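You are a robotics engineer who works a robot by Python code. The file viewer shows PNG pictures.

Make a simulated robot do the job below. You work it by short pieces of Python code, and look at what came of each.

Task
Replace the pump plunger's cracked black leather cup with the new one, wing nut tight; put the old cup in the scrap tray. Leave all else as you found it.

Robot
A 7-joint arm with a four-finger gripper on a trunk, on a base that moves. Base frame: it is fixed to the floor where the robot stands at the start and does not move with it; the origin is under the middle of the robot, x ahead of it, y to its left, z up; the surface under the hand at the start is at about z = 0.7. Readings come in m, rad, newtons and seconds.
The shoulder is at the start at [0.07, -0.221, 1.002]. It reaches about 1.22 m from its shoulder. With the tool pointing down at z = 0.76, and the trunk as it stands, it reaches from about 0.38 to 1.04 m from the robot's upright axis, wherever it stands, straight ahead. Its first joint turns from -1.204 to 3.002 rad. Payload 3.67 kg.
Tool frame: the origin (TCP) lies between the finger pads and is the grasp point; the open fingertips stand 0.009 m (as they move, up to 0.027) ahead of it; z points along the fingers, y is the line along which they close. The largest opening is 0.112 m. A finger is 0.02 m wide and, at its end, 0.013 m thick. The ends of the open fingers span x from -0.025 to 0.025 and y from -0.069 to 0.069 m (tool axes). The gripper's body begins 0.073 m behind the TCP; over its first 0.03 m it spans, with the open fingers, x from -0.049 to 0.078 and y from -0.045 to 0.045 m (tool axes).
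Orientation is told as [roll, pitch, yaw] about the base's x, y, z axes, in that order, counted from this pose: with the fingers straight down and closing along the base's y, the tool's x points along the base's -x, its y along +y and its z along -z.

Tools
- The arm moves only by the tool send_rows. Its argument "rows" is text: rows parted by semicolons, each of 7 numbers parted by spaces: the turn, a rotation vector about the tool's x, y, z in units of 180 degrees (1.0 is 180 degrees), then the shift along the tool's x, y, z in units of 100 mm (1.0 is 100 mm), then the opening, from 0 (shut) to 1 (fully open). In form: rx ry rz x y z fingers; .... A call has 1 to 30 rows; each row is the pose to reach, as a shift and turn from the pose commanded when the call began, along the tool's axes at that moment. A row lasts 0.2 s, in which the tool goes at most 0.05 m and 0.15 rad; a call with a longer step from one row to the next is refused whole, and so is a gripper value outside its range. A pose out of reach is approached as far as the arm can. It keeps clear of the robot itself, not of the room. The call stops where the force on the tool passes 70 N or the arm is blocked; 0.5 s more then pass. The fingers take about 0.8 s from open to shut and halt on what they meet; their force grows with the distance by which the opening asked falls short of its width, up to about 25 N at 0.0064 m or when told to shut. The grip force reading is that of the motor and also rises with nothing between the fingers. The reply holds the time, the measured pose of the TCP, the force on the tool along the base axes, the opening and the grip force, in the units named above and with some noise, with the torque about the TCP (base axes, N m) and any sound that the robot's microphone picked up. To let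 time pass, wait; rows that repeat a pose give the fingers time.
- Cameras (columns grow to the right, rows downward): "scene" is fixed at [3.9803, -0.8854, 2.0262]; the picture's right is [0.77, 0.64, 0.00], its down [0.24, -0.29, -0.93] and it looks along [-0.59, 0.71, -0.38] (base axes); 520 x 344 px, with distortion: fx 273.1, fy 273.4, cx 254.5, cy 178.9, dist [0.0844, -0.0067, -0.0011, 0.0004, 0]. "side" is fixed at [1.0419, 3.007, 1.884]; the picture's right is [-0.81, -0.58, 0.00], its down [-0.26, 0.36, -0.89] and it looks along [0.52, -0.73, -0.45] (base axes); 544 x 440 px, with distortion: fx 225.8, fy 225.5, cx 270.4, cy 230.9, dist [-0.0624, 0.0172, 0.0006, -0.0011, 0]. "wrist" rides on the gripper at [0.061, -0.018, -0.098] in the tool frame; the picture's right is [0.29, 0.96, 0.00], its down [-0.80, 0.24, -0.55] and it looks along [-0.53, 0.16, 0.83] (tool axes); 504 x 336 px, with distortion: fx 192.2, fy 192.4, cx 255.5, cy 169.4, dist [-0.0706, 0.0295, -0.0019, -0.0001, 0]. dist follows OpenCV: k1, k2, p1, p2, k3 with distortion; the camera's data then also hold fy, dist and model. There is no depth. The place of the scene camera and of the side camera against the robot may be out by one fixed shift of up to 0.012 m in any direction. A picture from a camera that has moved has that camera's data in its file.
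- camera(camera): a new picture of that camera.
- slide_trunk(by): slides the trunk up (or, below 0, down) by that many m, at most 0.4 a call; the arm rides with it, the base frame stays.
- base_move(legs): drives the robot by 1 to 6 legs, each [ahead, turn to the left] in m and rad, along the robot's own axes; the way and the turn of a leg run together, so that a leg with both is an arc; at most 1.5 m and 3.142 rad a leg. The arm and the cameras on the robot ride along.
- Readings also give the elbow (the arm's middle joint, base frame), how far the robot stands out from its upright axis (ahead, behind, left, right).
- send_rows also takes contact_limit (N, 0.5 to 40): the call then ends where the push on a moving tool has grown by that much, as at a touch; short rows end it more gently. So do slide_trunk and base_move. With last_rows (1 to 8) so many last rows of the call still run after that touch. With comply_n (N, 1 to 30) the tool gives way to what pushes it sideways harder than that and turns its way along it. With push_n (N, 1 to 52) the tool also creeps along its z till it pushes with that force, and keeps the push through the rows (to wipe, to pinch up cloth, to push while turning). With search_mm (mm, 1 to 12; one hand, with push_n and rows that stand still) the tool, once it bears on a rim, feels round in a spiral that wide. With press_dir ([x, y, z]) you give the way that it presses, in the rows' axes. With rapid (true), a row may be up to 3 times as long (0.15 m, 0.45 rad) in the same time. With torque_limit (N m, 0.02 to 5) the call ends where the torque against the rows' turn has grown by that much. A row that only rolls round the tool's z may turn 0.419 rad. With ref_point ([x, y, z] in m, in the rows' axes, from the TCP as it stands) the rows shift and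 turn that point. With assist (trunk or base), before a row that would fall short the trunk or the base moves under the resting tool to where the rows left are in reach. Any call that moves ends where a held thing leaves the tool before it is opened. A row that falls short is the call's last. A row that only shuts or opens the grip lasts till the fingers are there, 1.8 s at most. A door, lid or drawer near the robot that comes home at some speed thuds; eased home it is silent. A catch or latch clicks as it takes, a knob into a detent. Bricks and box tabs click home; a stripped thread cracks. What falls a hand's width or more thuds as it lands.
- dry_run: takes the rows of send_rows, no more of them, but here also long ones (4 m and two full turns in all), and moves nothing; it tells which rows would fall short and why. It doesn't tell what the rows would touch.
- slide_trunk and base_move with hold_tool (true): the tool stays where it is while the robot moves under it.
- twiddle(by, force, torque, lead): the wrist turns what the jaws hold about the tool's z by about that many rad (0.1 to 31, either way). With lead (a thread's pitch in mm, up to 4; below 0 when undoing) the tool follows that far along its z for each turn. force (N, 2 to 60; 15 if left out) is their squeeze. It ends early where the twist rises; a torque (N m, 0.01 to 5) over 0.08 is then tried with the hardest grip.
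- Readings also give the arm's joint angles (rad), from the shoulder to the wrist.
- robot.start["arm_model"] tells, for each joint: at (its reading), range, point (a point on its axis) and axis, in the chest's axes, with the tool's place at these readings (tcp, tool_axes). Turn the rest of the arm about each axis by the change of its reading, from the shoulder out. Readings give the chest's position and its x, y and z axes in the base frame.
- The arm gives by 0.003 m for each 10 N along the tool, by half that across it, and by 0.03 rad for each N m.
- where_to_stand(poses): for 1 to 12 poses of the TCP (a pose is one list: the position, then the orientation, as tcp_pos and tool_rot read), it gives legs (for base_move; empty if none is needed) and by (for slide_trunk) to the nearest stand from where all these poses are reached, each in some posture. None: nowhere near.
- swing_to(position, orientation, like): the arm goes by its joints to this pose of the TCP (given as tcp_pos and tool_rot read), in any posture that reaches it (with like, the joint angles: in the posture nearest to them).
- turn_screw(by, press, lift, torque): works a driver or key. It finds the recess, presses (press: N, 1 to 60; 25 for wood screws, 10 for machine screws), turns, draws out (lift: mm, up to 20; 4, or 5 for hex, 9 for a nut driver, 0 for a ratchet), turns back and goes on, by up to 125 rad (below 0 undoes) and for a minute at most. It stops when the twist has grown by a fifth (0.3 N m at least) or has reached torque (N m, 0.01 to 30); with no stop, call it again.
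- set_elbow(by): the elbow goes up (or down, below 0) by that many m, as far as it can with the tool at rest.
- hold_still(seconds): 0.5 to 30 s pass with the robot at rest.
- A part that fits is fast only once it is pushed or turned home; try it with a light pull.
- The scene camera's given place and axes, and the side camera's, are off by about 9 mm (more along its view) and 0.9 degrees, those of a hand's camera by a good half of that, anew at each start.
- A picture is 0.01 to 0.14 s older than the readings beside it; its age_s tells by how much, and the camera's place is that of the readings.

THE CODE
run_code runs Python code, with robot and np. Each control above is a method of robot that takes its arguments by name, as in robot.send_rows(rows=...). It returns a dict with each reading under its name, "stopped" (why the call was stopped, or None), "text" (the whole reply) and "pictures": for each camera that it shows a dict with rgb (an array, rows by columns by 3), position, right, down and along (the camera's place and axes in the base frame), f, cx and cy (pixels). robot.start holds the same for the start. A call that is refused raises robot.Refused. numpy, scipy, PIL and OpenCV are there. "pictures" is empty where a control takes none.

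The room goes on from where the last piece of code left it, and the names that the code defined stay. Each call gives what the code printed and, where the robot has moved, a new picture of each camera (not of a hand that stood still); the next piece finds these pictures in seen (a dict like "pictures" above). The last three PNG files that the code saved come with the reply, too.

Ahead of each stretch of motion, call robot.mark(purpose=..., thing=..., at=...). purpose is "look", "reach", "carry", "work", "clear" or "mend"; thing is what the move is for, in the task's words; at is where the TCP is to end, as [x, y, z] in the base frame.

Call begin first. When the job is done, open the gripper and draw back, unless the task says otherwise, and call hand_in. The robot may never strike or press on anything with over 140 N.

Request:
begin()

```text
The code runs in /workdir/runs/start0.
clock: 0.0
tcp_pos: [0.9011, -0.2058, 1.0194]
tool_rot: [0.001, 0.0, 0.0]
contact_force: [-0.2, 0.1, -0.7]
torque: [-0.05, 0.02, -0.01]
opening: 0.1119
gripper_force: 0.0
joint angles: [2.428, -0.045, -0.035, 1.208, 0.061, -1.22, -0.017]
elbow: [0.4381, -0.1995, 1.3679]
trunk travel left (down, up): [-0.45, 0.39]
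robot x, y, heading: [0.0024, 0.0018, -0.003]
stands out: [0.95, 0.28, 0.3, 0.3]
chest position: [0.0013, -0.0005, 1.002]
chest axes: [[1.0, 0.0, -0.0002], [0.0, 1.0, 0.0003], [0.0002, -0.0003, 1.0]]
at 0 s; pictures: scene, wrist, side
```

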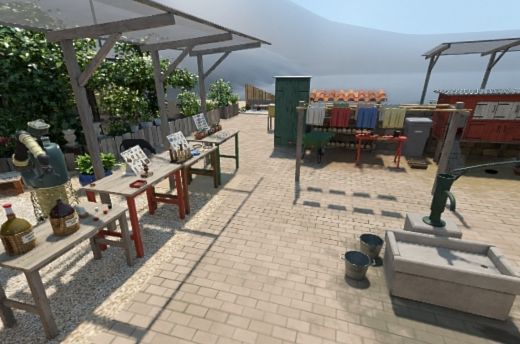

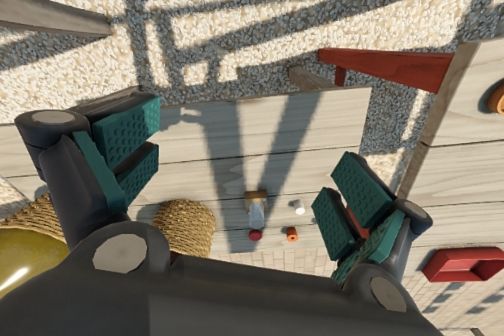

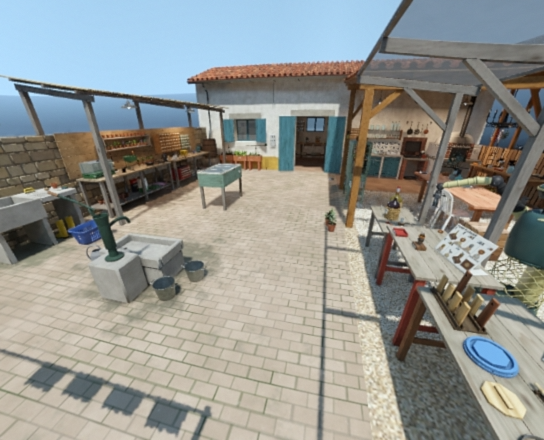

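```python
from PIL import Image
import cv2
print(robot.start.keys())
print(robot.start['text'] if 'text' in robot.start else '')
P=robot.start['pictures']
for k,v in P.items():
    print(k,{a:b for a,b in v.items() if a!='rgb'})
def up(img,box,s,name):
    x0,y0,x1,y1=box
    c=img[y0:y1,x0:x1]
    c=cv2.resize(c,None,fx=s,fy=s,interpolation=cv2.INTER_CUBIC)
    Image.fromarray(c).save(name)
up(P['scene']['rgb'],(0,100,260,300),5,'a.png')
up(P['side']['rgb'],(340,160,544,440),4,'b.png')
up(P['wrist']['rgb'],(0,0,504,336),2.5,'c.png')
print(robot.start['arm_model'])
```

```text
dict_keys(['stopped', 'text', 'clock', 'tcp_pos', 'tool_rot', 'contact_force', 'torque', 'opening', 'gripper_force', 'joint angles', 'elbow', 'trunk travel left (down, up)', 'robot x, y, heading', 'stands out', 'chest position', 'chest axes', 'pictures', 'arm_model'])
clock: 0.0
tcp_pos: [0.9011, -0.2058, 1.0194]
tool_rot: [0.001, 0.0, 0.0]
contact_force: [-0.2, 0.1, -0.7]
torque: [-0.05, 0.02, -0.01]
opening: 0.1119
gripper_force: 0.0
joint angles: [2.428, -0.045, -0.035, 1.208, 0.061, -1.22, -0.017]
elbow: [0.4381, -0.1995, 1.3679]
trunk travel left (down, up): [-0.45, 0.39]
robot x, y, heading: [0.0024, 0.0018, -0.003]
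stands out: [0.95, 0.28, 0.3, 0.3]
chest position: [0.0013, -0.0005, 1.002]
chest axes: [[1.0, 0.0, -0.0002], [0.0, 1.0, 0.0003], [0.0002, -0.0003, 1.0]]
scene {'position': array([ 3.9803, -0.8854,  2.0262]), 'right': array([0.7713, 0.6364, 0.    ]), 'down': array([ 0.2417, -0.293 , -0.9251]), 'along': array([-0.5887,  0.7135, -0.3798]), 'f': 273.1, 'cx': 254.5, 'cy': 178.9, 'fy': 273.4, 'dist': array([ 0.0844, -0.0067, -0.0011,  0.0004,  0.    ]), 'model': 'radial', 'age_s': 0.039}
wrist {'position': array([ 0.8419, -0.2228,  1.1156]), 'right': array([-2.880e-01,  9.576e-01,  7.000e-04]), 'down': array([0.7969, 0.2393, 0.5547]), 'along': array([ 0.531 ,  0.1604, -0.832 ]), 'f': 192.2, 'cx': 255.5, 'cy': 169.4, 'fy': 192.4, 'dist': array([-0.0706,  0.0295, -0.0019, -0.0001,  0.    ]), 'model': 'radial', 'age_s': 0.051}
side {'position': array([1.0419, 3.007 , 1.884 ]), 'right': array([-0.8133, -0.5818,  0.    ]), 'down': array([-0.2608,  0.3645, -0.8939]), 'along': array([ 0.5201, -0.727 , -0.4482]), 'f': 225.8, 'cx': 270.4, 'cy': 230.9, 'fy': 225.5, 'dist': array([-0.0624,  0.0172,  0.0006, -0.0011,  0.    ]), 'model': 'radial', 'age_s': 0.05}
{'at': [2.4281, -0.04538, -0.03403, 1.20812, 0.06109, -1.22016, -0.01728], 'range': [[-1.15192, 2.96706], [-0.40143, 2.56563], [-2.56563, 2.56563], [0.03491, 2.51327], [-2.86234, 2.86234], [-2.00713, 2.00713], [-3.00197, 3.00197]], 'point': [[0.0698, -0.1359, 0.0001], [0.0698, -0.2212, 0.0002], [0.1718, -0.2141, 0.118], [0.4373, -0.1988, 0.3691], [0.5942, -0.1992, 0.3508], [0.9008, -0.2044, 0.2391], [0.9009, -0.2044, 0.1841]], 'axis': [[0.0, -1.0, 0.0003], [0.7562, -0.0002, -0.6543], [0.6537, 0.0455, 0.7554], [-0.0039, 0.9984, -0.0568], [0.9394, -0.0158, -0.3423], [-0.0171, -0.9999, -0.0006], [0.0012, 0.0006, -1.0]], 'slides': [False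, False, False, False, False, False, False], 'tcp': [0.9011, -0.2043, 0.0176], 'tool_axes': [[-1.0, -0.0003, -0.0012], [-0.0003, 1.0, 0.0006], [0.0012, 0.0006, -1.0]]}
at 0 s; pictures: a.png, b.png, c.png
```

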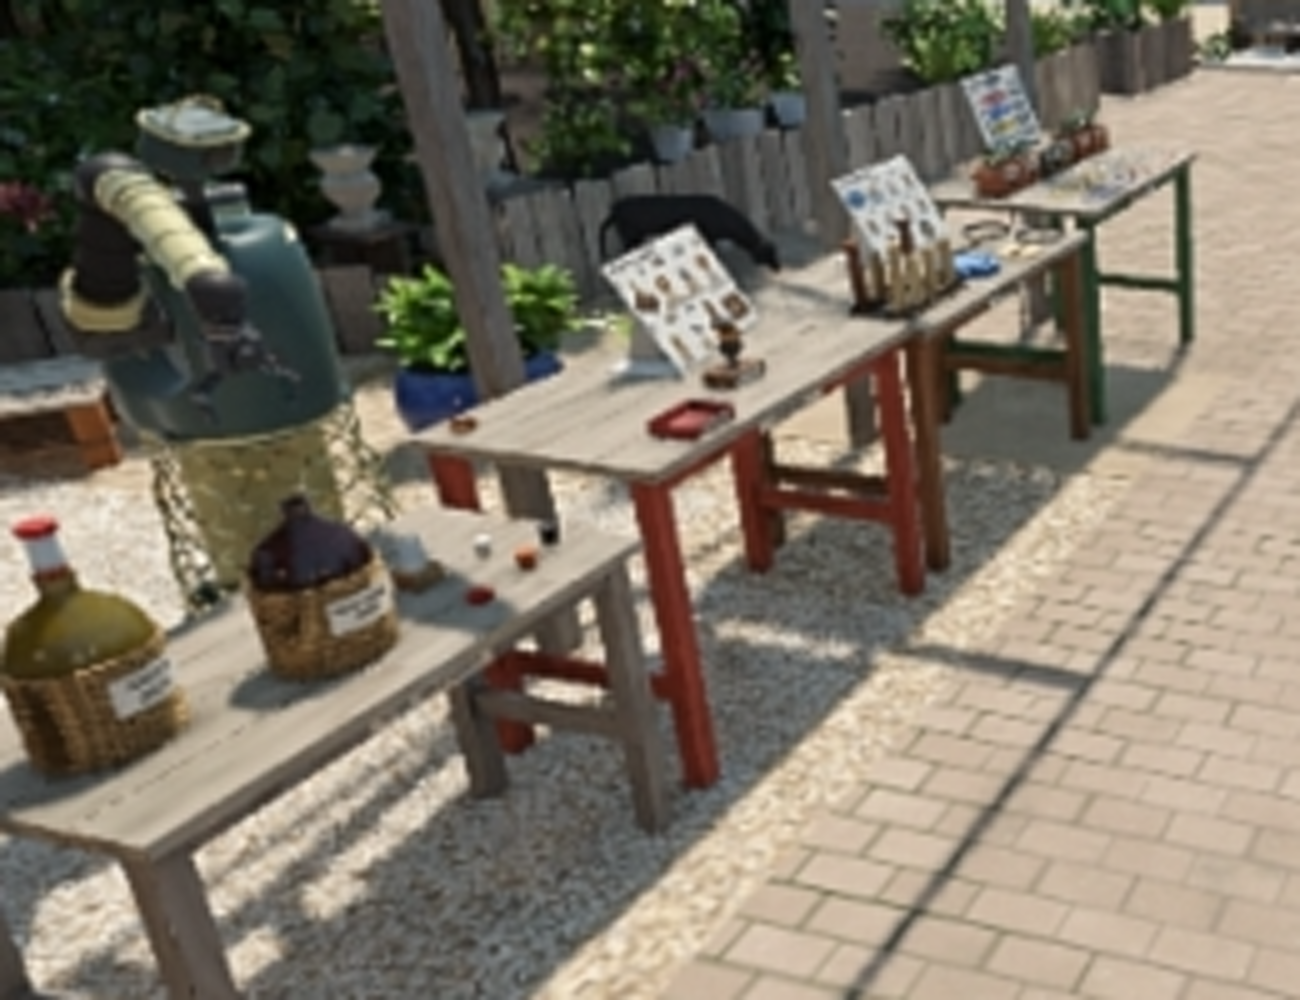

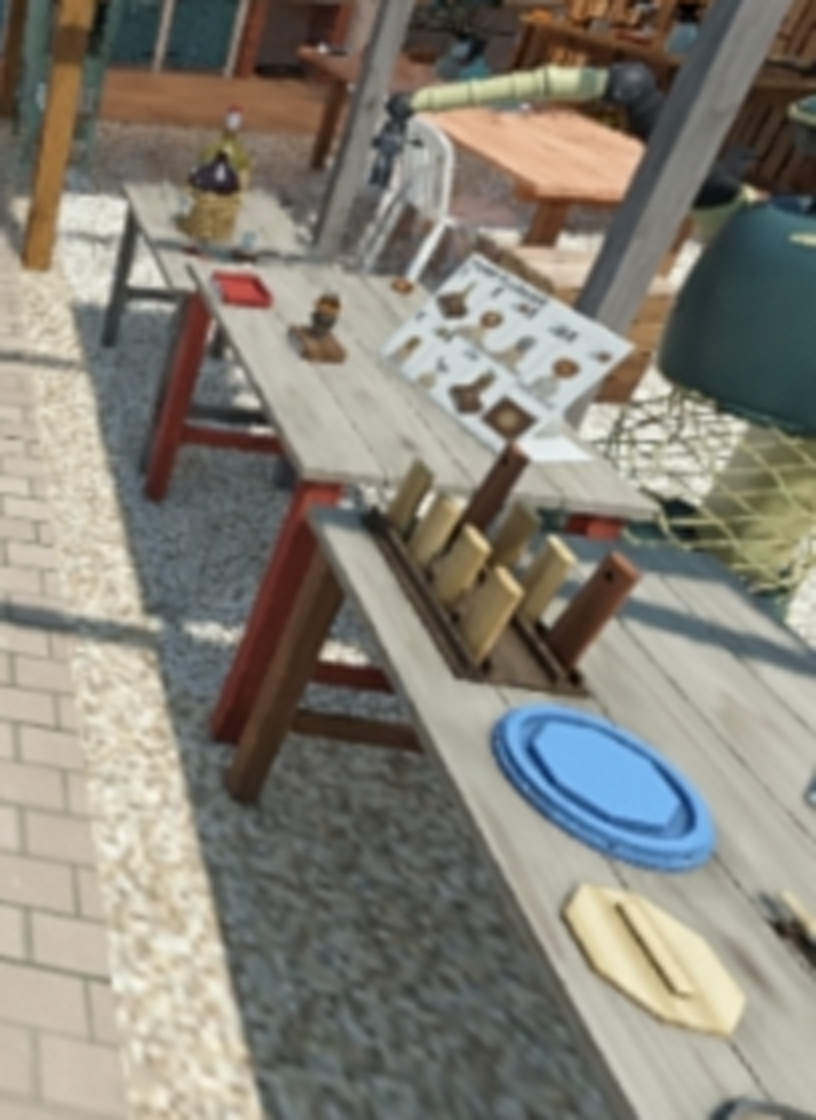

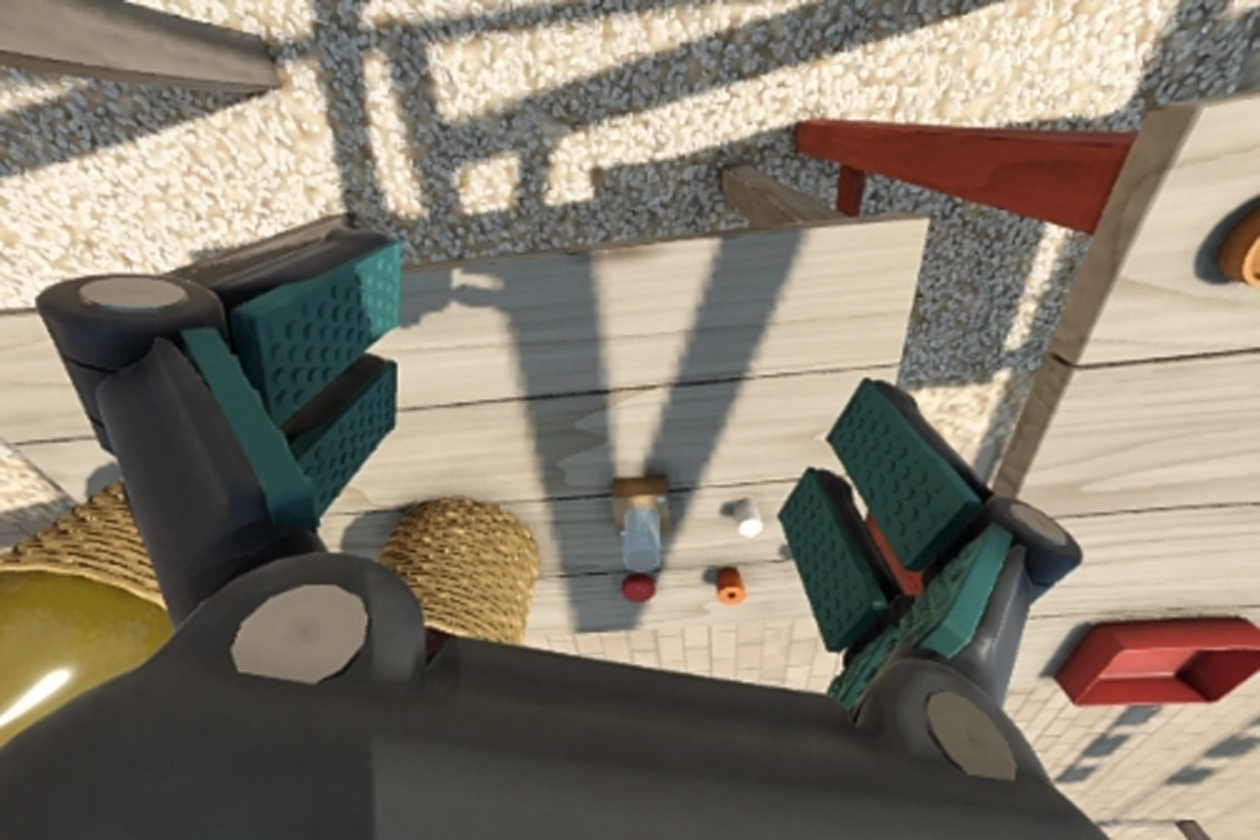

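```python
def avg(cam,n=8):
    ims=[];
    for i in range(n):
        r=robot.camera(camera=cam); p=r['pictures'][cam]; ims.append(p['rgb'].astype(float))
    p=dict(p); p['rgb']=np.clip(np.mean(ims,0),0,255).astype(np.uint8); return p
def ray(p,u,v):
    K=np.array([[p['f'],0,p['cx']],[0,p['fy'],p['cy']],[0,0,1]])
    x=cv2.undistortPointsIter(np.array([[[u,v]]],float),K,np.array(p['dist'],float),None,None,(3,100,1e-9))[0,0]
    d=x[0]*np.array(p['right'])+x[1]*np.array(p['down'])+np.array(p['along'])
    return np.array(p['position']),d/np.linalg.norm(d)
def proj(p,X):
    X=np.atleast_2d(np.array(X,float))-p['position']
    c=np.stack([X@p['right'],X@p['down'],X@p['along']],1)
    K=np.array([[p['f'],0,p['cx']],[0,p['fy'],p['cy']],[0,0,1]])
    return cv2.projectPoints(c,np.zeros(3),np.zeros(3),K,np.array(p['dist'],float))[0][:,0]
def onz(p,u,v,z):
    o,d=ray(p,u,v); return o+d*(z-o[2])/d[2]
def tri(*obs):
    A=np.zeros((3,3));b=np.zeros(3);rs=[]
    for p,u,v in obs:
        o,d=ray(p,u,v);M=np.eye(3)-np.outer(d,d);A+=M;b+=M@o;rs.append((o,M))
    X=np.linalg.solve(A,b)
    return X,[round(float(np.linalg.norm(M@(X-o))),4) for o,M in rs]
def zoom(p,box,s,name,grid=10,pts=None):
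    img=p['rgb'] if isinstance(p,dict) else p
    x0,y0,x1,y1=box
    c=cv2.resize(img[y0:y1,x0:x1],None,fx=s,fy=s,interpolation=cv2.INTER_LANCZOS4).copy()
    if grid:
        for x in range((x0//grid+1)*grid,x1,grid):
            X=int((x-x0+.5)*s); cv2.line(c,(X,0),(X,8),(255,255,0),1); cv2.putText(c,str(x),(X-12,20),0,0.38,(255,255,0),1)
        for y in range((y0//grid+1)*grid,y1,grid):
            Y=int((y-y0+.5)*s); cv2.line(c,(0,Y),(8,Y),(255,255,0),1); cv2.putText(c,str(y),(10,Y+4),0,0.38,(255,255,0),1)
    if pts is not None:
        for u,v in pts: cv2.circle(c,(int((u-x0+.5)*s),int((v-y0+.5)*s)),2,(0,255,0),-1)
    Image.fromarray(c).save(name)
S0=avg('scene');D0=avg('side');W0=avg('wrist',3)
zoom(S0,(75,135,195,205),10,'a.png')
zoom(D0,(380,210,510,300),10,'b.png')
```

```text
at 0 s; pictures: a.png, b.png
```

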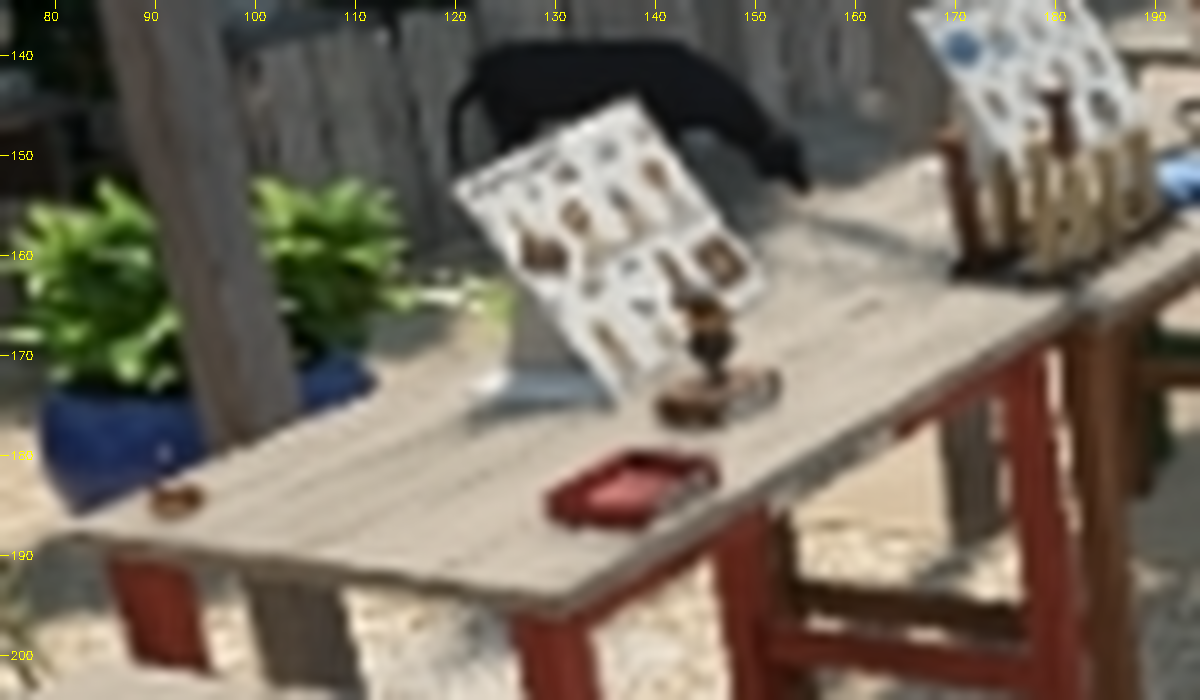

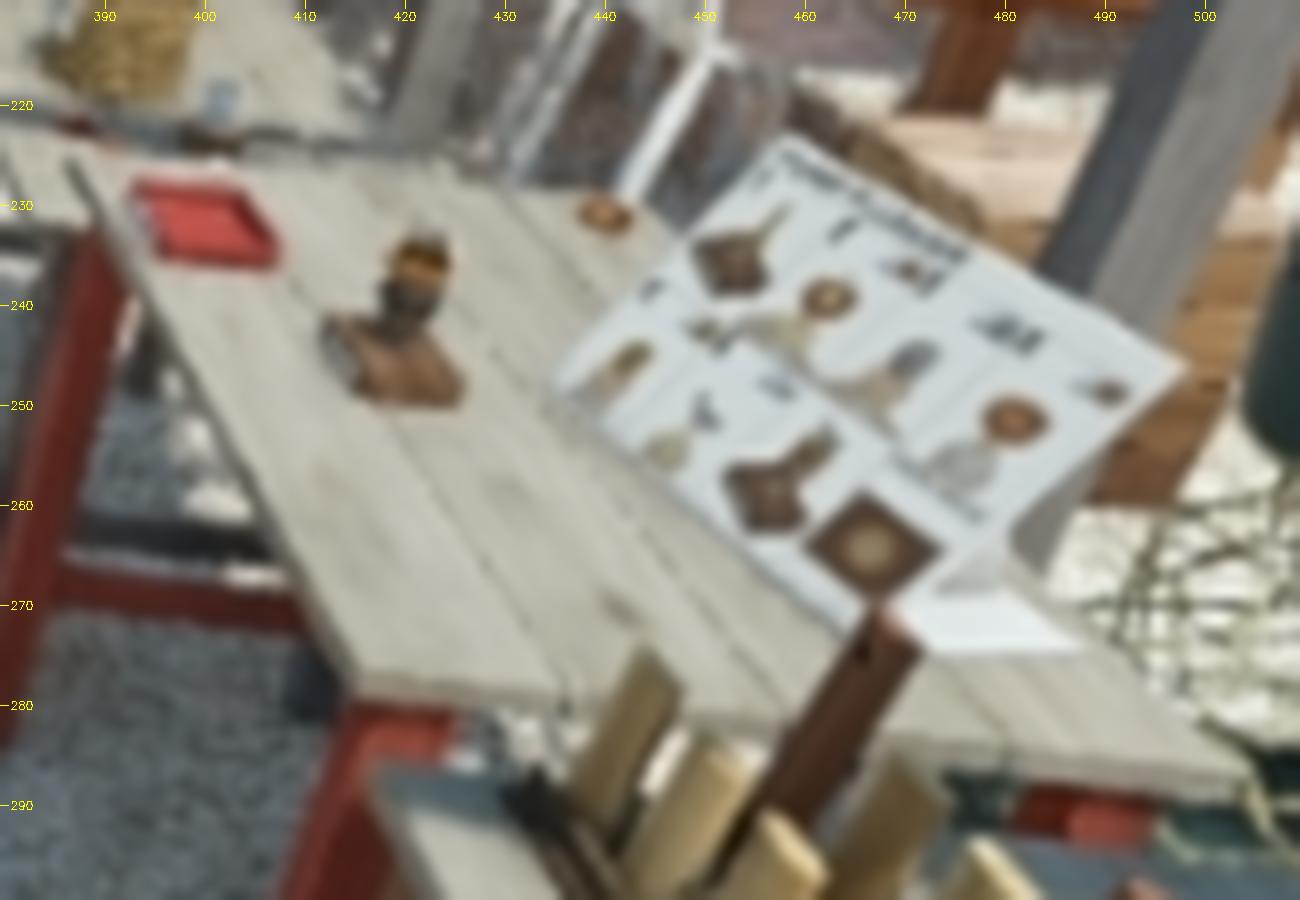

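```python
np.set_printoptions(precision=4,suppress=True)
print('cup',tri((S0,92.2,184.3),(D0,440,231)))
print('plunger top',tri((S0,145,163.5),(D0,422,233)))
print('plunger black',tri((S0,145.5,169),(D0,420.8,239.3)))
print('block',tri((S0,146,173.5),(D0,419,245)))
print('tray',tri((S0,137.7,183),(D0,400,231.5)))
print('card TL',tri((S0,120,153),(D0,458,223)))
print('card TR',tri((S0,138,144),(D0,498.5,246)))
print('card BL',tri((S0,137,175),(D0,434,248)))
print('table corner far right',tri((S0,131,194),(D0,386,225)))
print('table corner near right',tri((S0,81,188),(D0,443,228.5)))
print('table corner far left',tri((S0,183,163.5),(D0,415,277)))
for n,(u,v) in dict(near_left=(505,286),far_left=(415,277),far_right=(386,225)).items(): print(n,onz(D0,u,v,0.84))
zoom(S0,(0,0,260,344),4,'a.png',20)
zoom(D0,(330,20,544,440),3,'b.png',20)
```

```text
cup (array([0.7747, 0.1671, 0.7966]), [0.0082, 0.0082])
plunger top (array([0.9557, 0.7022, 0.9403]), [0.0093, 0.0093])
plunger black (array([0.9498, 0.6984, 0.8716]), [0.0118, 0.0118])
block (array([0.948 , 0.6974, 0.8111]), [0.0097, 0.0097])
tray (array([1.147 , 0.4812, 0.8098]), [0.0088, 0.0088])
card TL (array([0.7019, 0.5546, 1.0559]), [0.0099, 0.0099])
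card TR (array([0.4668, 0.9078, 1.0583]), [0.0148, 0.0148])
card BL (array([0.8231, 0.6414, 0.7852]), [0.0194, 0.0194])
table corner far right (array([1.312 , 0.3149, 0.7814]), [0.0047, 0.0047])
table corner near right (array([0.7484, 0.0617, 0.7872]), [0.0151, 0.0151])
table corner far left (array([0.9288, 1.2489, 0.7911]), [0.0122, 0.0122])
near_left [0.3628 1.0479 0.84  ]
far_left [0.9263 1.3094 0.84  ]
far_right [1.2961 0.448  0.84  ]
at 0 s; pictures: a.png, b.png
```

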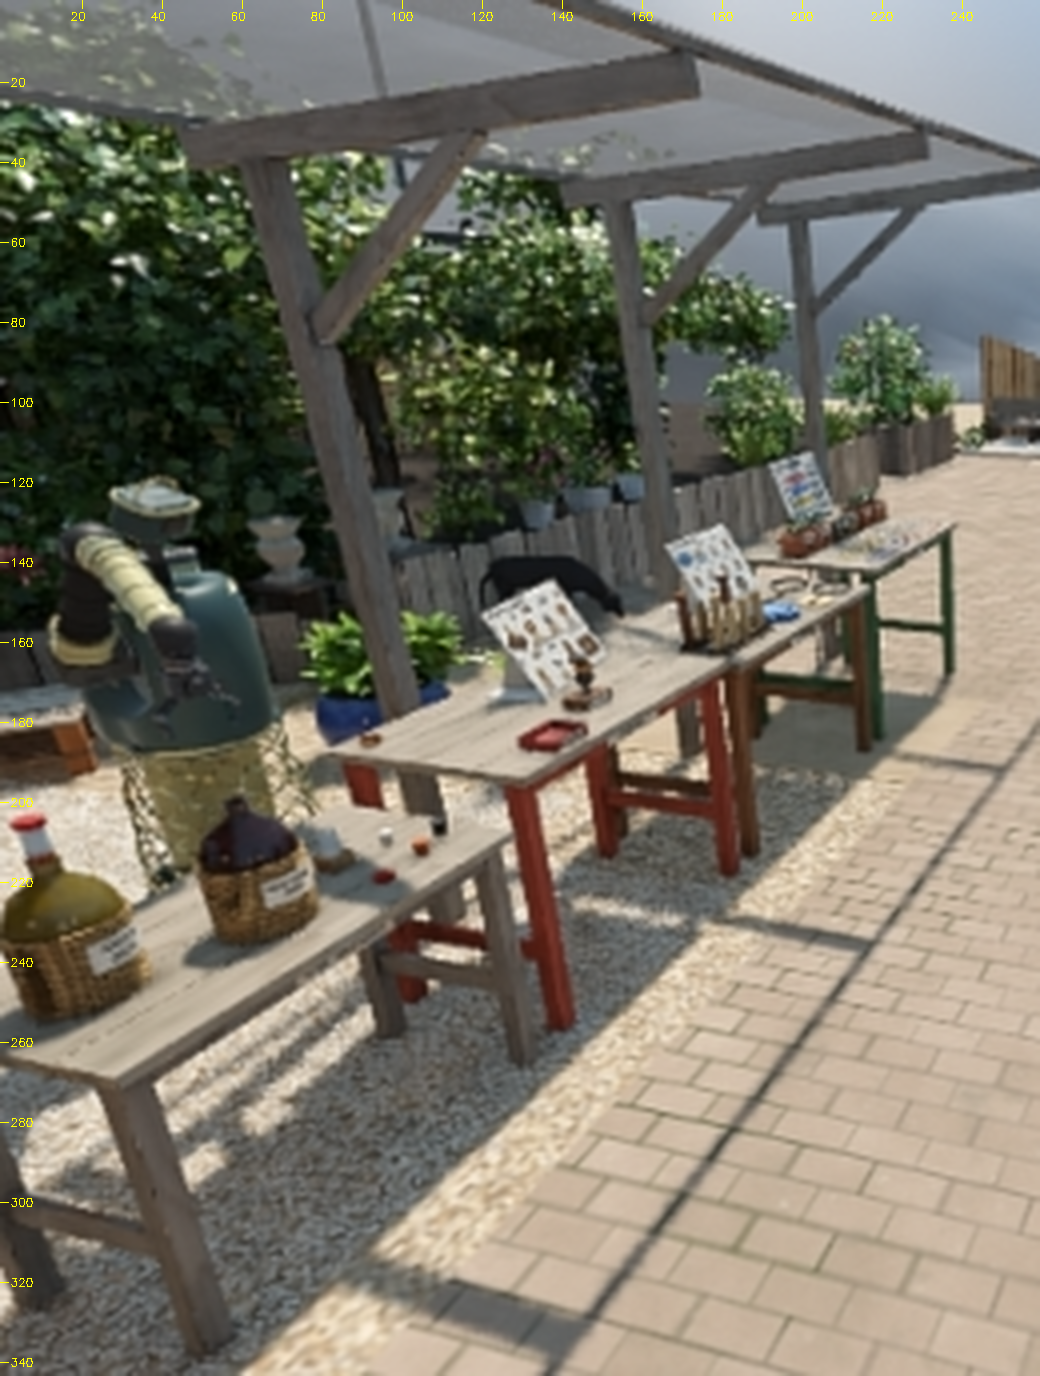

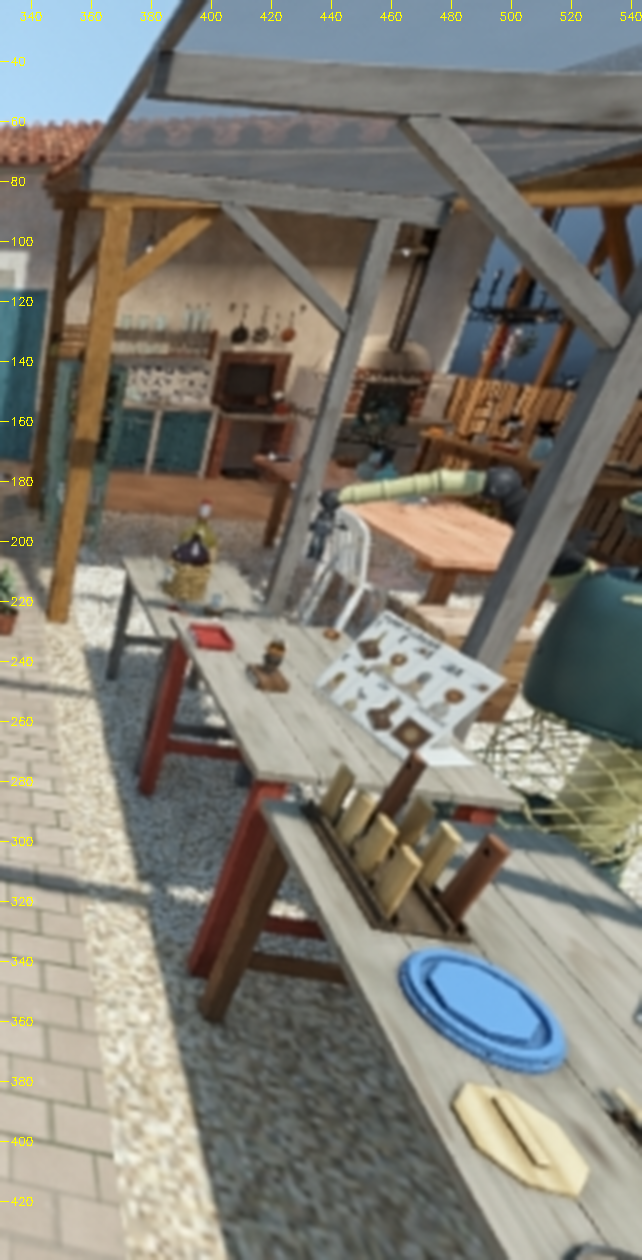

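```python
print('post base scene',onz(S0,112,229,0), onz(S0,108,229,0), onz(S0,116,228,0))
print('post brace joint',tri((S0,80,82),(D0,536,131)))
print('post2 (scene)',onz(S0,172,188,0))
print('post0 wrist',onz(W0,108,30,0), onz(W0,108,20,0),onz(W0,108,36,0))
print('red leg near right',onz(W0,322,55,0))
print('grey leg',onz(W0,294,73,0))
print('grey table corner',tri((W0,371,87),(S0,88,201)))
for z in (0.66,0.68,0.7): print(z,onz(W0,371,87,z),onz(W0,0,124,z),onz(S0,128,207,z),onz(S0,29,270,z))
print('red table corner',onz(W0,479,42,0.79), onz(W0,504,38,0.79), onz(W0,408,190,0.79))
print('cup wrist',onz(W0,500,97,0.80))
print('demijohn top',tri((S0,58.5,199),(D0,394,199)), tri((S0,6.5,204),(D0,398,187)))
print('tcp in cams',proj(S0,[0.9011, -0.2058, 1.0194]),proj(D0,[0.9011, -0.2058, 1.0194]))
for k,v in dict(plunger=[0.95,0.70,0.92],tray=[1.147,0.48,0.85],cup=[0.775,0.167,0.8]).items():
    for yaw in (0,0.8,1.57):
        r=robot.where_to_stand(poses=[v+[0,0,yaw]]); print(k,yaw,r['text'])
r=robot.where_to_stand(poses=[[0.95,0.70,0.92,0,0,0.7],[0.95,0.70,1.05,0,0,0.7],[1.147,0.48,0.85,0,0,0.7],[0.775,0.167,0.8,0,0,0.7]]); print(r)
```

```text
post base scene [0.4951 0.3634 0.    ] [0.4545 0.3315 0.    ] [0.5115 0.407  0.    ]
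post brace joint (array([0.4446, 0.4182, 1.834 ]), [0.0088, 0.0088])
post2 (scene) [-0.0282  1.6466  0.    ]
post0 wrist [ 0.9865 -0.923   0.    ] [ 0.9458 -0.9176  0.    ] [ 1.0119 -0.9262  0.    ]
red leg near right [0.7878 0.1155 0.    ]
grey leg [0.9087 0.0112 0.    ]
grey table corner (array([0.8429, 0.0679, 0.6406]), [0.0039, 0.0039])
0.66 [0.8427 0.0517 0.66  ] [ 1.1883 -0.7907  0.66  ] [1.3388 0.2517 0.66  ] [ 1.7136 -0.6361  0.66  ]
0.68 [0.8427 0.0396 0.68  ] [ 1.1731 -0.7657  0.68  ] [1.3775 0.235  0.68  ] [ 1.7468 -0.6398  0.68  ]
0.7 [0.8427 0.0276 0.7   ] [ 1.1579 -0.7408  0.7   ] [1.4161 0.2184 0.7   ] [ 1.78   -0.6434  0.7   ]
red table corner [0.747  0.0855 0.79  ] [0.7364 0.1126 0.79  ] [1.0043 0.1899 0.79  ]
cup wrist [0.7961 0.1769 0.8   ]
demijohn top (array([ 1.3426, -0.2771,  0.9484]), [0.013, 0.013]) (array([ 1.3602, -0.5818,  1.0376]), [0.0066, 0.0066])
tcp in cams [[ 48.3139 177.4692]] [[433.8466 201.208 ]]
plunger 0 legs: [[0.0, 1.353], [0.6915, 0.0], [0.0, -1.353]]
by: 0.0
plunger 0.8 legs: [[0.0, 1.353], [0.6915, 0.0], [0.0, -1.353]]
by: 0.0
plunger 1.57 legs: [[0.0, 1.353], [0.6915, 0.0], [0.0, -1.353]]
by: 0.0
tray 0 legs: [[0.375, 0.0], [0.0, 1.047]]
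by: 0.0
tray 0.8 legs: [[0.375, 0.0], [0.0, 1.047]]
by: 0.0
tray 1.57 legs: [[0.375, 0.0], [0.0, 1.047]]
by: 0.0
cup 0 legs: []
by: 0.0
cup 0.8 legs: []
by: 0.0
cup 1.57 legs: []
by: 0.0
{'stopped': None, 'text': 'legs: [[0.0, 1.25], [0.7115, 0.0], [0.0, -0.988]]\nby: 0.0', 'legs': [[0.0, 1.25], [0.7115, 0.0], [0.0, -0.988]], 'by': 0.0, 'pictures': {}}
at 0 s; pictures: scene, wrist, side
```

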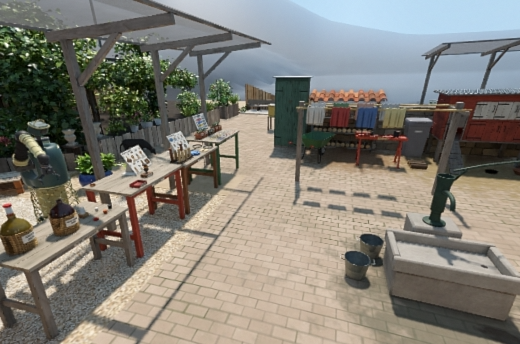

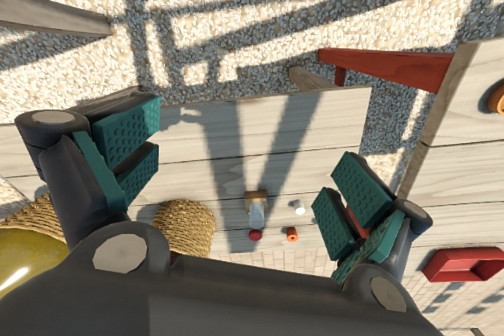

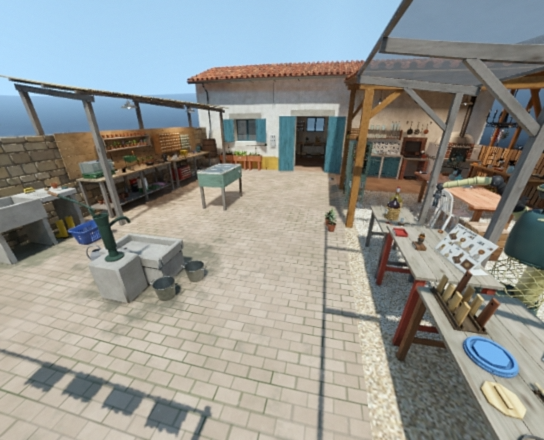

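```python
zoom(S0,(40,120,140,250),9,'a.png')
zoom(W0,(400,20,504,200),6,'b.png')
zoom(D0,(460,120,544,340),5,'c.png')
from scipy.spatial.transform import Rotation as Rot
def rel(stand,p,yaw):
    x,y,h=stand; c,s=np.cos(h),np.sin(h); dx,dy=p[0]-x,p[1]-y
    return [c*dx+s*dy,-s*dx+c*dy,p[2],0,0,yaw-h]
for stand in [(0.35,-0.085,1.19),(0.33,-0.1,1.1),(0.33,-0.1,1.3)]:
    for dz in (0,0.12):
        out=[]
        for p in ([0.95,0.70,0.86],[0.95,0.70,1.05],[1.147,0.48,0.85],[0.785,0.172,0.8]):
            q=rel(stand,[p[0],p[1],p[2]-dz],1.1); r=robot.where_to_stand(poses=[q]); out.append((r['legs'],r['by']))
        print(stand,dz,out)
```

```text
(0.35, -0.085, 1.19) 0 [([[0.075, 0.0]], 0.0), ([[0.15, 0.0]], 0.0), ([], 0.0), ([[-0.075, 0.0]], 0.0)]
(0.35, -0.085, 1.19) 0.12 [([[0.075, 0.0]], 0.0), ([[0.15, 0.0]], 0.0), ([], 0.0), ([], 0.1)]
(0.33, -0.1, 1.1) 0 [([[0.15, 0.0]], 0.0), ([[0.15, 0.0]], 0.1), ([[0.075, 0.0]], 0.0), ([], 0.0)]
(0.33, -0.1, 1.1) 0.12 [([[0.15, 0.0]], 0.0), ([[0.15, 0.0]], 0.0), ([[0.075, 0.0]], 0.0), ([], 0.0)]
(0.33, -0.1, 1.3) 0 [([[0.0, -0.785], [0.1061, 0.0], [0.0, 0.785]], 0.0), ([[0.15, 0.0]], 0.0), ([[0.0, -1.571], [0.075, 0.0], [0.0, 1.571]], 0.0), ([[-0.075, 0.0]], 0.0)]
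(0.33, -0.1, 1.3) 0.12 [([[0.0, -0.785], [0.1061, 0.0], [0.0, 0.785]], 0.0), ([[0.15, 0.0]], 0.0), ([[0.0, -1.571], [0.075, 0.0], [0.0, 1.571]], 0.0), ([], 0.1)]
at 0 s; pictures: scene, wrist, side, a.png, b.png, c.png
```

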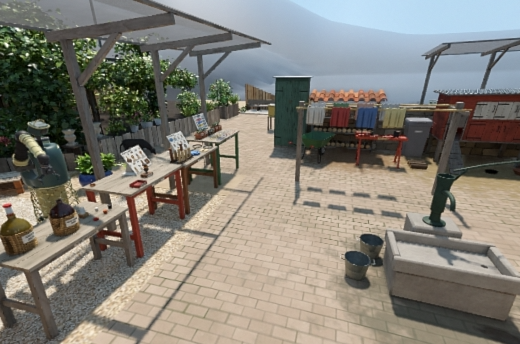

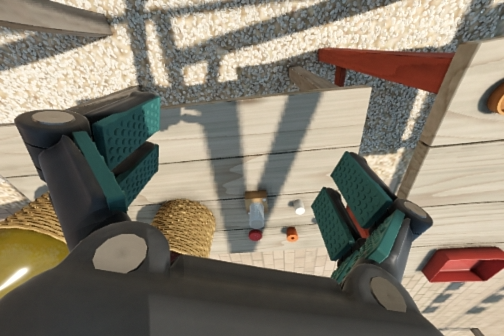

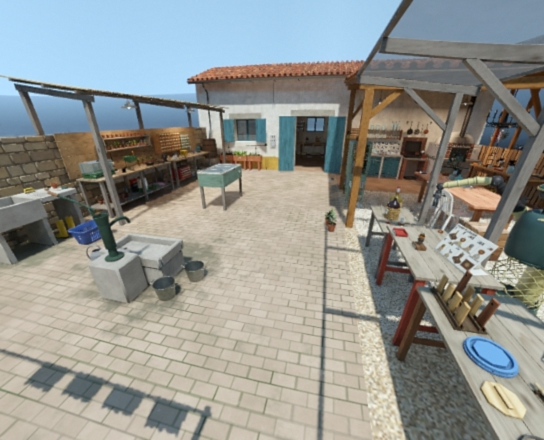

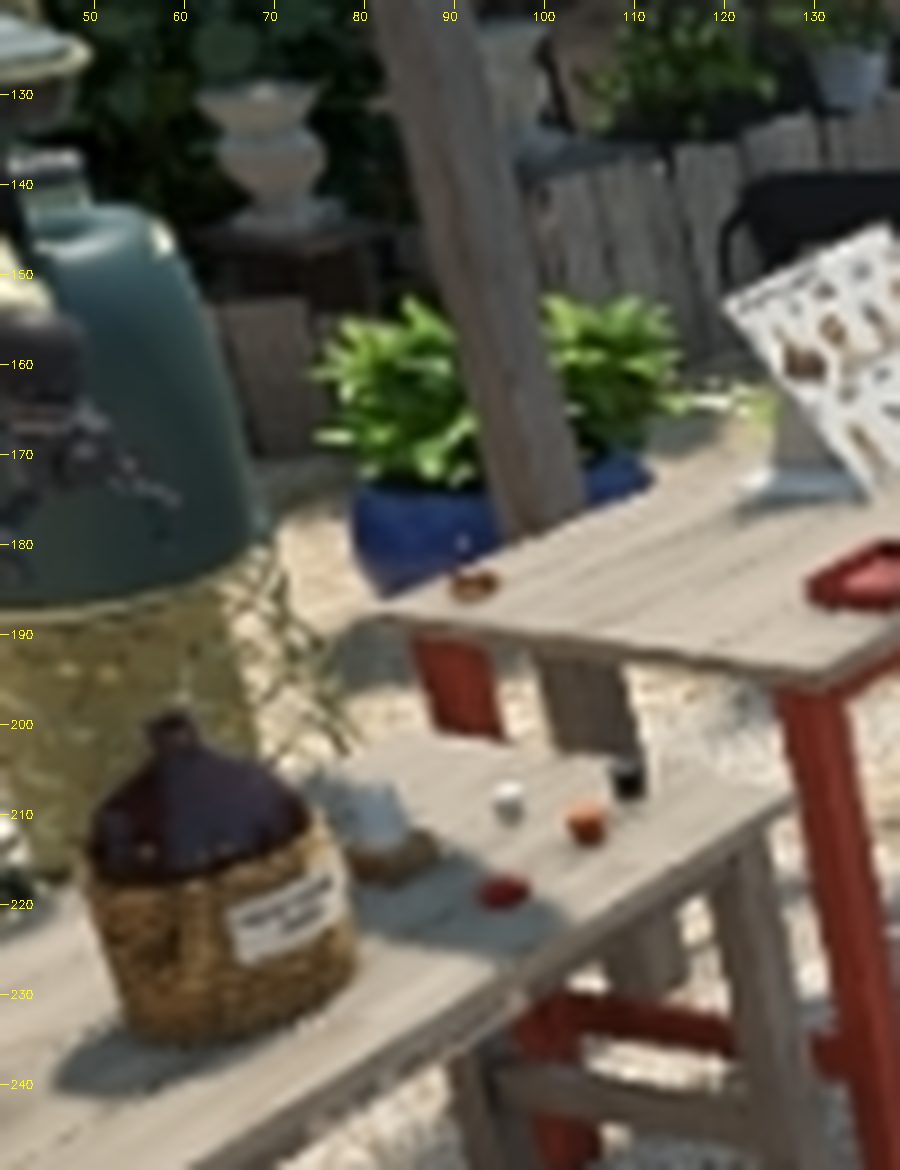

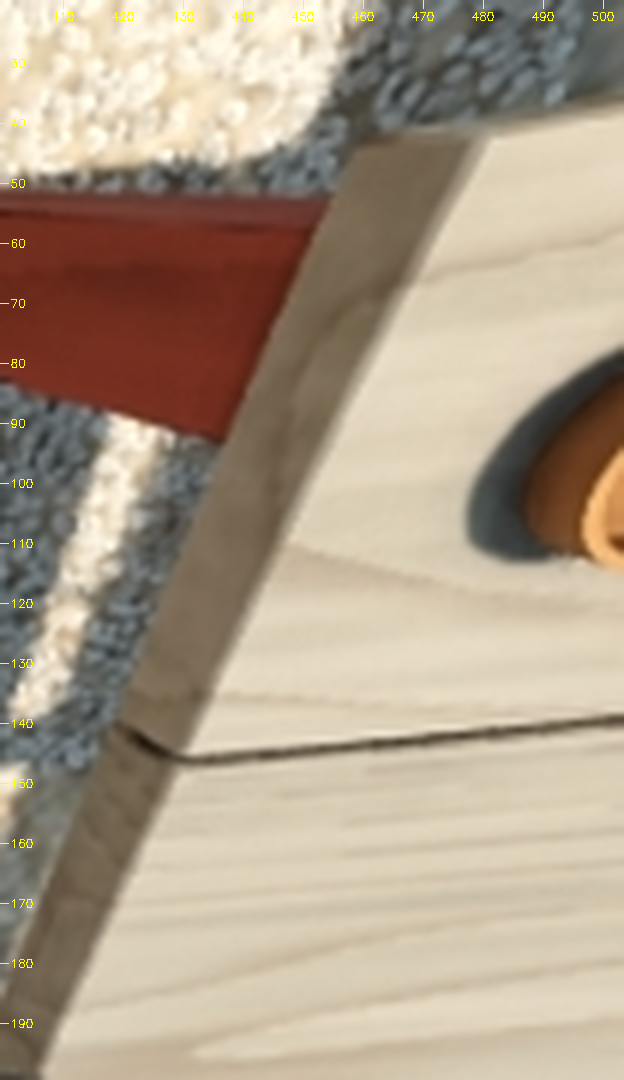

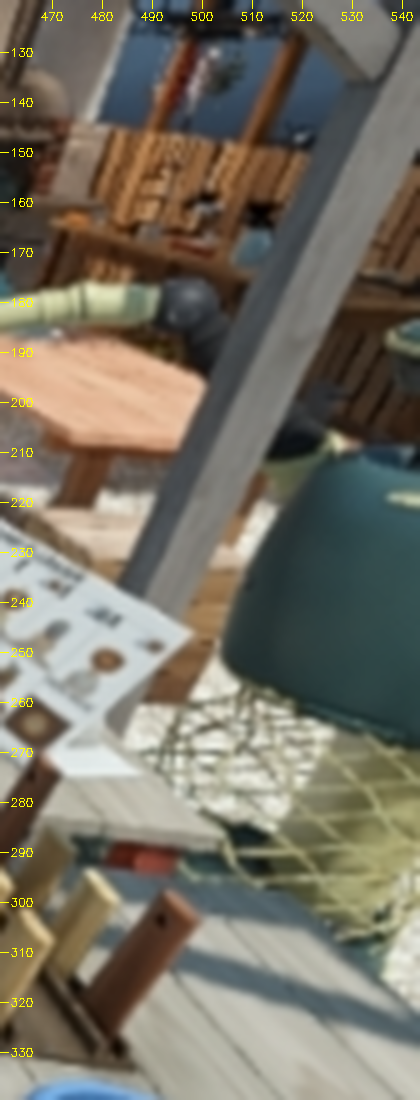

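```python
R0=np.diag([-1.,1,-1])
def RofE(e): return Rot.from_euler('xyz',e).as_matrix()@R0
def EofR(R): return Rot.from_matrix(R@R0).as_euler('xyz')
cur={'p':np.array(robot.start['tcp_pos']),'R':RofE(robot.start['tool_rot'])}
def row(p,R,g,p0=None,Rr=None):
    p0=cur['p'] if p0 is None else p0; Rr=cur['R'] if Rr is None else Rr
    rv=Rot.from_matrix(Rr.T@R).as_rotvec()/np.pi; t=Rr.T@(np.array(p)-p0)*10
    return ' '.join('%.5f'%x for x in list(rv)+list(t)+[g])
for stand in [(0.35,-0.085,1.19),(0.38,-0.04,1.19),(0.38,-0.04,1.35),(0.42,-0.04,1.2)]:
    for dz in (0,0.12):
        print(stand,dz)
        for p in ([0.95,0.70,0.86],[0.95,0.70,1.05],[1.147,0.48,0.85],[0.79,0.18,0.8]):
            q=rel(stand,[p[0],p[1],p[2]-dz],1.1)
            r=robot.dry_run(rows=row(q[:3],RofE(q[3:]),1)); print('   ',np.round(q[:3],2),r['text'][:230].replace('\n',' | '))
def vplane(p,u,v):
    o,d=ray(p,u,v); return o[:2],d[:2]/np.linalg.norm(d[:2])
def inter(a,b):
    t=np.linalg.solve(np.array([a[1],-b[1]]).T,b[0]-a[0]); return a[0]+t[0]*a[1]
for su in (88.3,99.2):
    for du in (500,508.5,517): print(su,du,inter(vplane(S0,su,150),vplane(D0,du,200)))
print(proj(D0,[[0,0,1.0],[0,0,0.3],[0,0,0],[0.3,0,0.3],[0,0.3,0.3]]),proj(S0,[[0,0,1.0],[0,0,0.3],[0,0,0],[0.3,0,0.3],[0,0.3,0.3],[0.2,0.22,0.4]]))
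```

```text
(0.35, -0.085, 1.19) 0
    [ 0.95 -0.27  0.86] every row is in reach
    [ 0.95 -0.27  1.05] every row is in reach
    [ 0.82 -0.53  0.85] every row is in reach
    [ 0.41 -0.31  0.8 ] would fall short: row 1 (row 1: joint 4 at its end (1 is at the shoulder); short by 0.036 m and 0.0 rad; the last pose is in reach with the trunk moved by -0.15 m; with assist the robot looks for a place from which the rows are in
(0.35, -0.085, 1.19) 0.12
    [ 0.95 -0.27  0.74] every row is in reach
    [ 0.95 -0.27  0.93] every row is in reach
    [ 0.82 -0.53  0.73] every row is in reach
    [ 0.41 -0.31  0.68] would fall short: row 1 (row 1: joint 4 at its end (1 is at the shoulder); short by 0.025 m and 0.0 rad; the last pose is in reach with the trunk moved by 0.05 m; with assist the robot looks for a place from which the rows are in 
(0.38, -0.04, 1.19) 0
    [ 0.9  -0.25  0.86] every row is in reach
    [ 0.9  -0.25  1.05] every row is in reach
    [ 0.77 -0.52  0.85] every row is in reach
    [ 0.36 -0.3   0.8 ] would fall short: row 1 (row 1: joint 4 at its end (1 is at the shoulder); short by 0.095 m and 0.0 rad; the last pose is in reach with the trunk moved by -0.25 m; with assist the robot looks for a place from which the rows are in
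(0.38, -0.04, 1.19) 0.12
    [ 0.9  -0.25  0.74] every row is in reach
    [ 0.9  -0.25  0.93] every row is in reach
    [ 0.77 -0.52  0.73] every row is in reach
    [ 0.36 -0.3   0.68] would fall short: row 1 (row 1: joint 4 at its end (1 is at the shoulder); short by 0.1 m and 0.017 rad; the last pose is in reach with the trunk moved by 0.15 m; with assist the robot looks for a place from which the rows are in 
(0.38, -0.04, 1.35) 0
    [ 0.85 -0.39  0.86] every row is in reach
    [ 0.85 -0.39  1.05] every row is in reach
    [ 0.68 -0.63  0.85] every row is in reach
    [ 0.3  -0.35  0.8 ] would fall short: row 1 (row 1: joint 4 at its end (1 is at the shoulder); short by 0.139 m and 0.052 rad; the last pose is in reach with the trunk moved by -0.3 m; with assist the robot looks for a place from which the rows are i
(0.38, -0.04, 1.35) 0.12
    [ 0.85 -0.39  0.74] every row is in reach
    [ 0.85 -0.39  0.93] every row is in reach
    [ 0.68 -0.63  0.73] every row is in reach
    [ 0.3  -0.35  0.68] would fall short: row 1 (row 1: joint 4 at its end (1 is at the shoulder); short by 0.156 m and 0.052 rad; the last pose is in reach with the trunk moved by 0.2 m; with assist the robot looks for a place from which the rows are in
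(0.42, -0.04, 1.2) 0
    [ 0.88 -0.23  0.86] every row is in reach
    [ 0.88 -0.23  1.05] every row is in reach
    [ 0.75 -0.49  0.85] every row is in reach
    [ 0.34 -0.27  0.8 ] would fall short: row 1 (row 1: joint 4 at its end (1 is at the shoulder); short by 0.115 m and 0.017 rad; the last pose is in reach with the trunk moved by -0.25 m; with assist the robot looks for a place from which the rows are 
(0.42, -0.04, 1.2) 0.12
    [ 0.88 -0.23  0.74] every row is in reach
    [ 0.88 -0.23  0.93] every row is in reach
    [ 0.75 -0.49  0.73] every row is in reach
    [ 0.34 -0.27  0.68] would fall short: row 1 (row 1: joint 4 at its end (1 is at the shoulder); short by 0.128 m and 0.017 rad; the last pose is in reach with the trunk moved by 0.2 m; with assist the robot looks for a place from which the rows are in
88.3 500 [0.4405 0.3296]
88.3 508.5 [0.391  0.3466]
88.3 517 [0.3439 0.3627]
99.2 500 [0.464  0.4344]
99.2 508.5 [0.4168 0.4521]
99.2 517 [0.3719 0.4689]
[[540.4872 227.5703]
 [505.7567 284.6932]
 [493.4298 304.9069]
 [472.3639 275.0826]
 [511.8627 300.9698]] [[ 41.9877 155.6277]
 [ 58.6961 208.1225]
 [ 64.8063 228.241 ]
 [ 68.2028 215.4948]
 [ 85.1928 199.8414]
 [ 83.1657 199.4787]]
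at 0 s; pictures: scene, wrist, side
```

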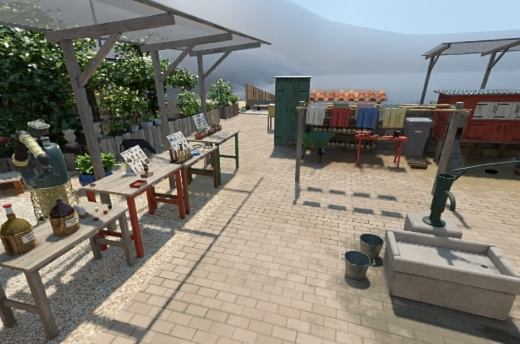

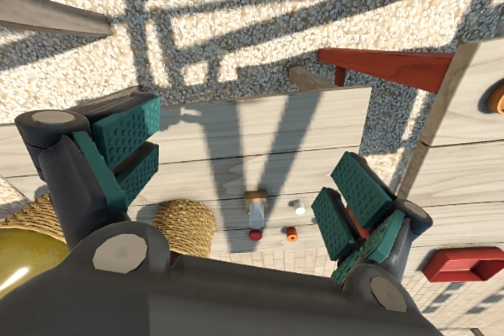

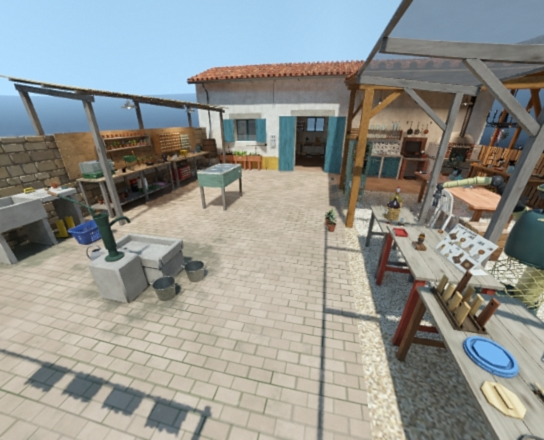

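```python
def upd(r,show=True):
    cur['p']=np.array(r['tcp_pos']); cur['R']=RofE(r['tool_rot']); cur['r']=r; cur['g']=r['opening']
    if show: print(r['text'])
    return r
robot.mark(purpose='reach',thing='wing nut of the pump plunger',at=[0.88,0.68,1.22])
upd(robot.slide_trunk(by=0.2),False)
r=upd(robot.base_move(legs=[[0.34,-0.35],[0,1.1]]))
W1=avg('wrist',3)
zoom(W1,(0,0,504,336),2.6,'a.png',20)
```

```text
clock: 8.3
tcp_pos: [1.1101, 0.4444, 1.219]
tool_rot: [0.002, 0.001, 0.797]
contact_force: [-0.5, -0.5, -0.1]
torque: [0.02, 0.01, -0.01]
opening: 0.1119
gripper_force: 0.1
joint angles: [2.428, -0.044, -0.033, 1.206, 0.059, -1.222, -0.017]
elbow: [0.7827, 0.1159, 1.5697]
trunk travel left (down, up): [-0.649, 0.191]
robot x, y, heading: [0.332, -0.0606, 0.793]
stands out: [0.951, 0.28, 0.3, 0.3]
chest position: [0.334, -0.0566, 1.201]
chest axes: [[0.6979, 0.7162, -0.0001], [-0.7162, 0.6979, 0.0007], [0.0006, -0.0005, 1.0]]
at 8 s; pictures: scene, wrist, side, a.png
```

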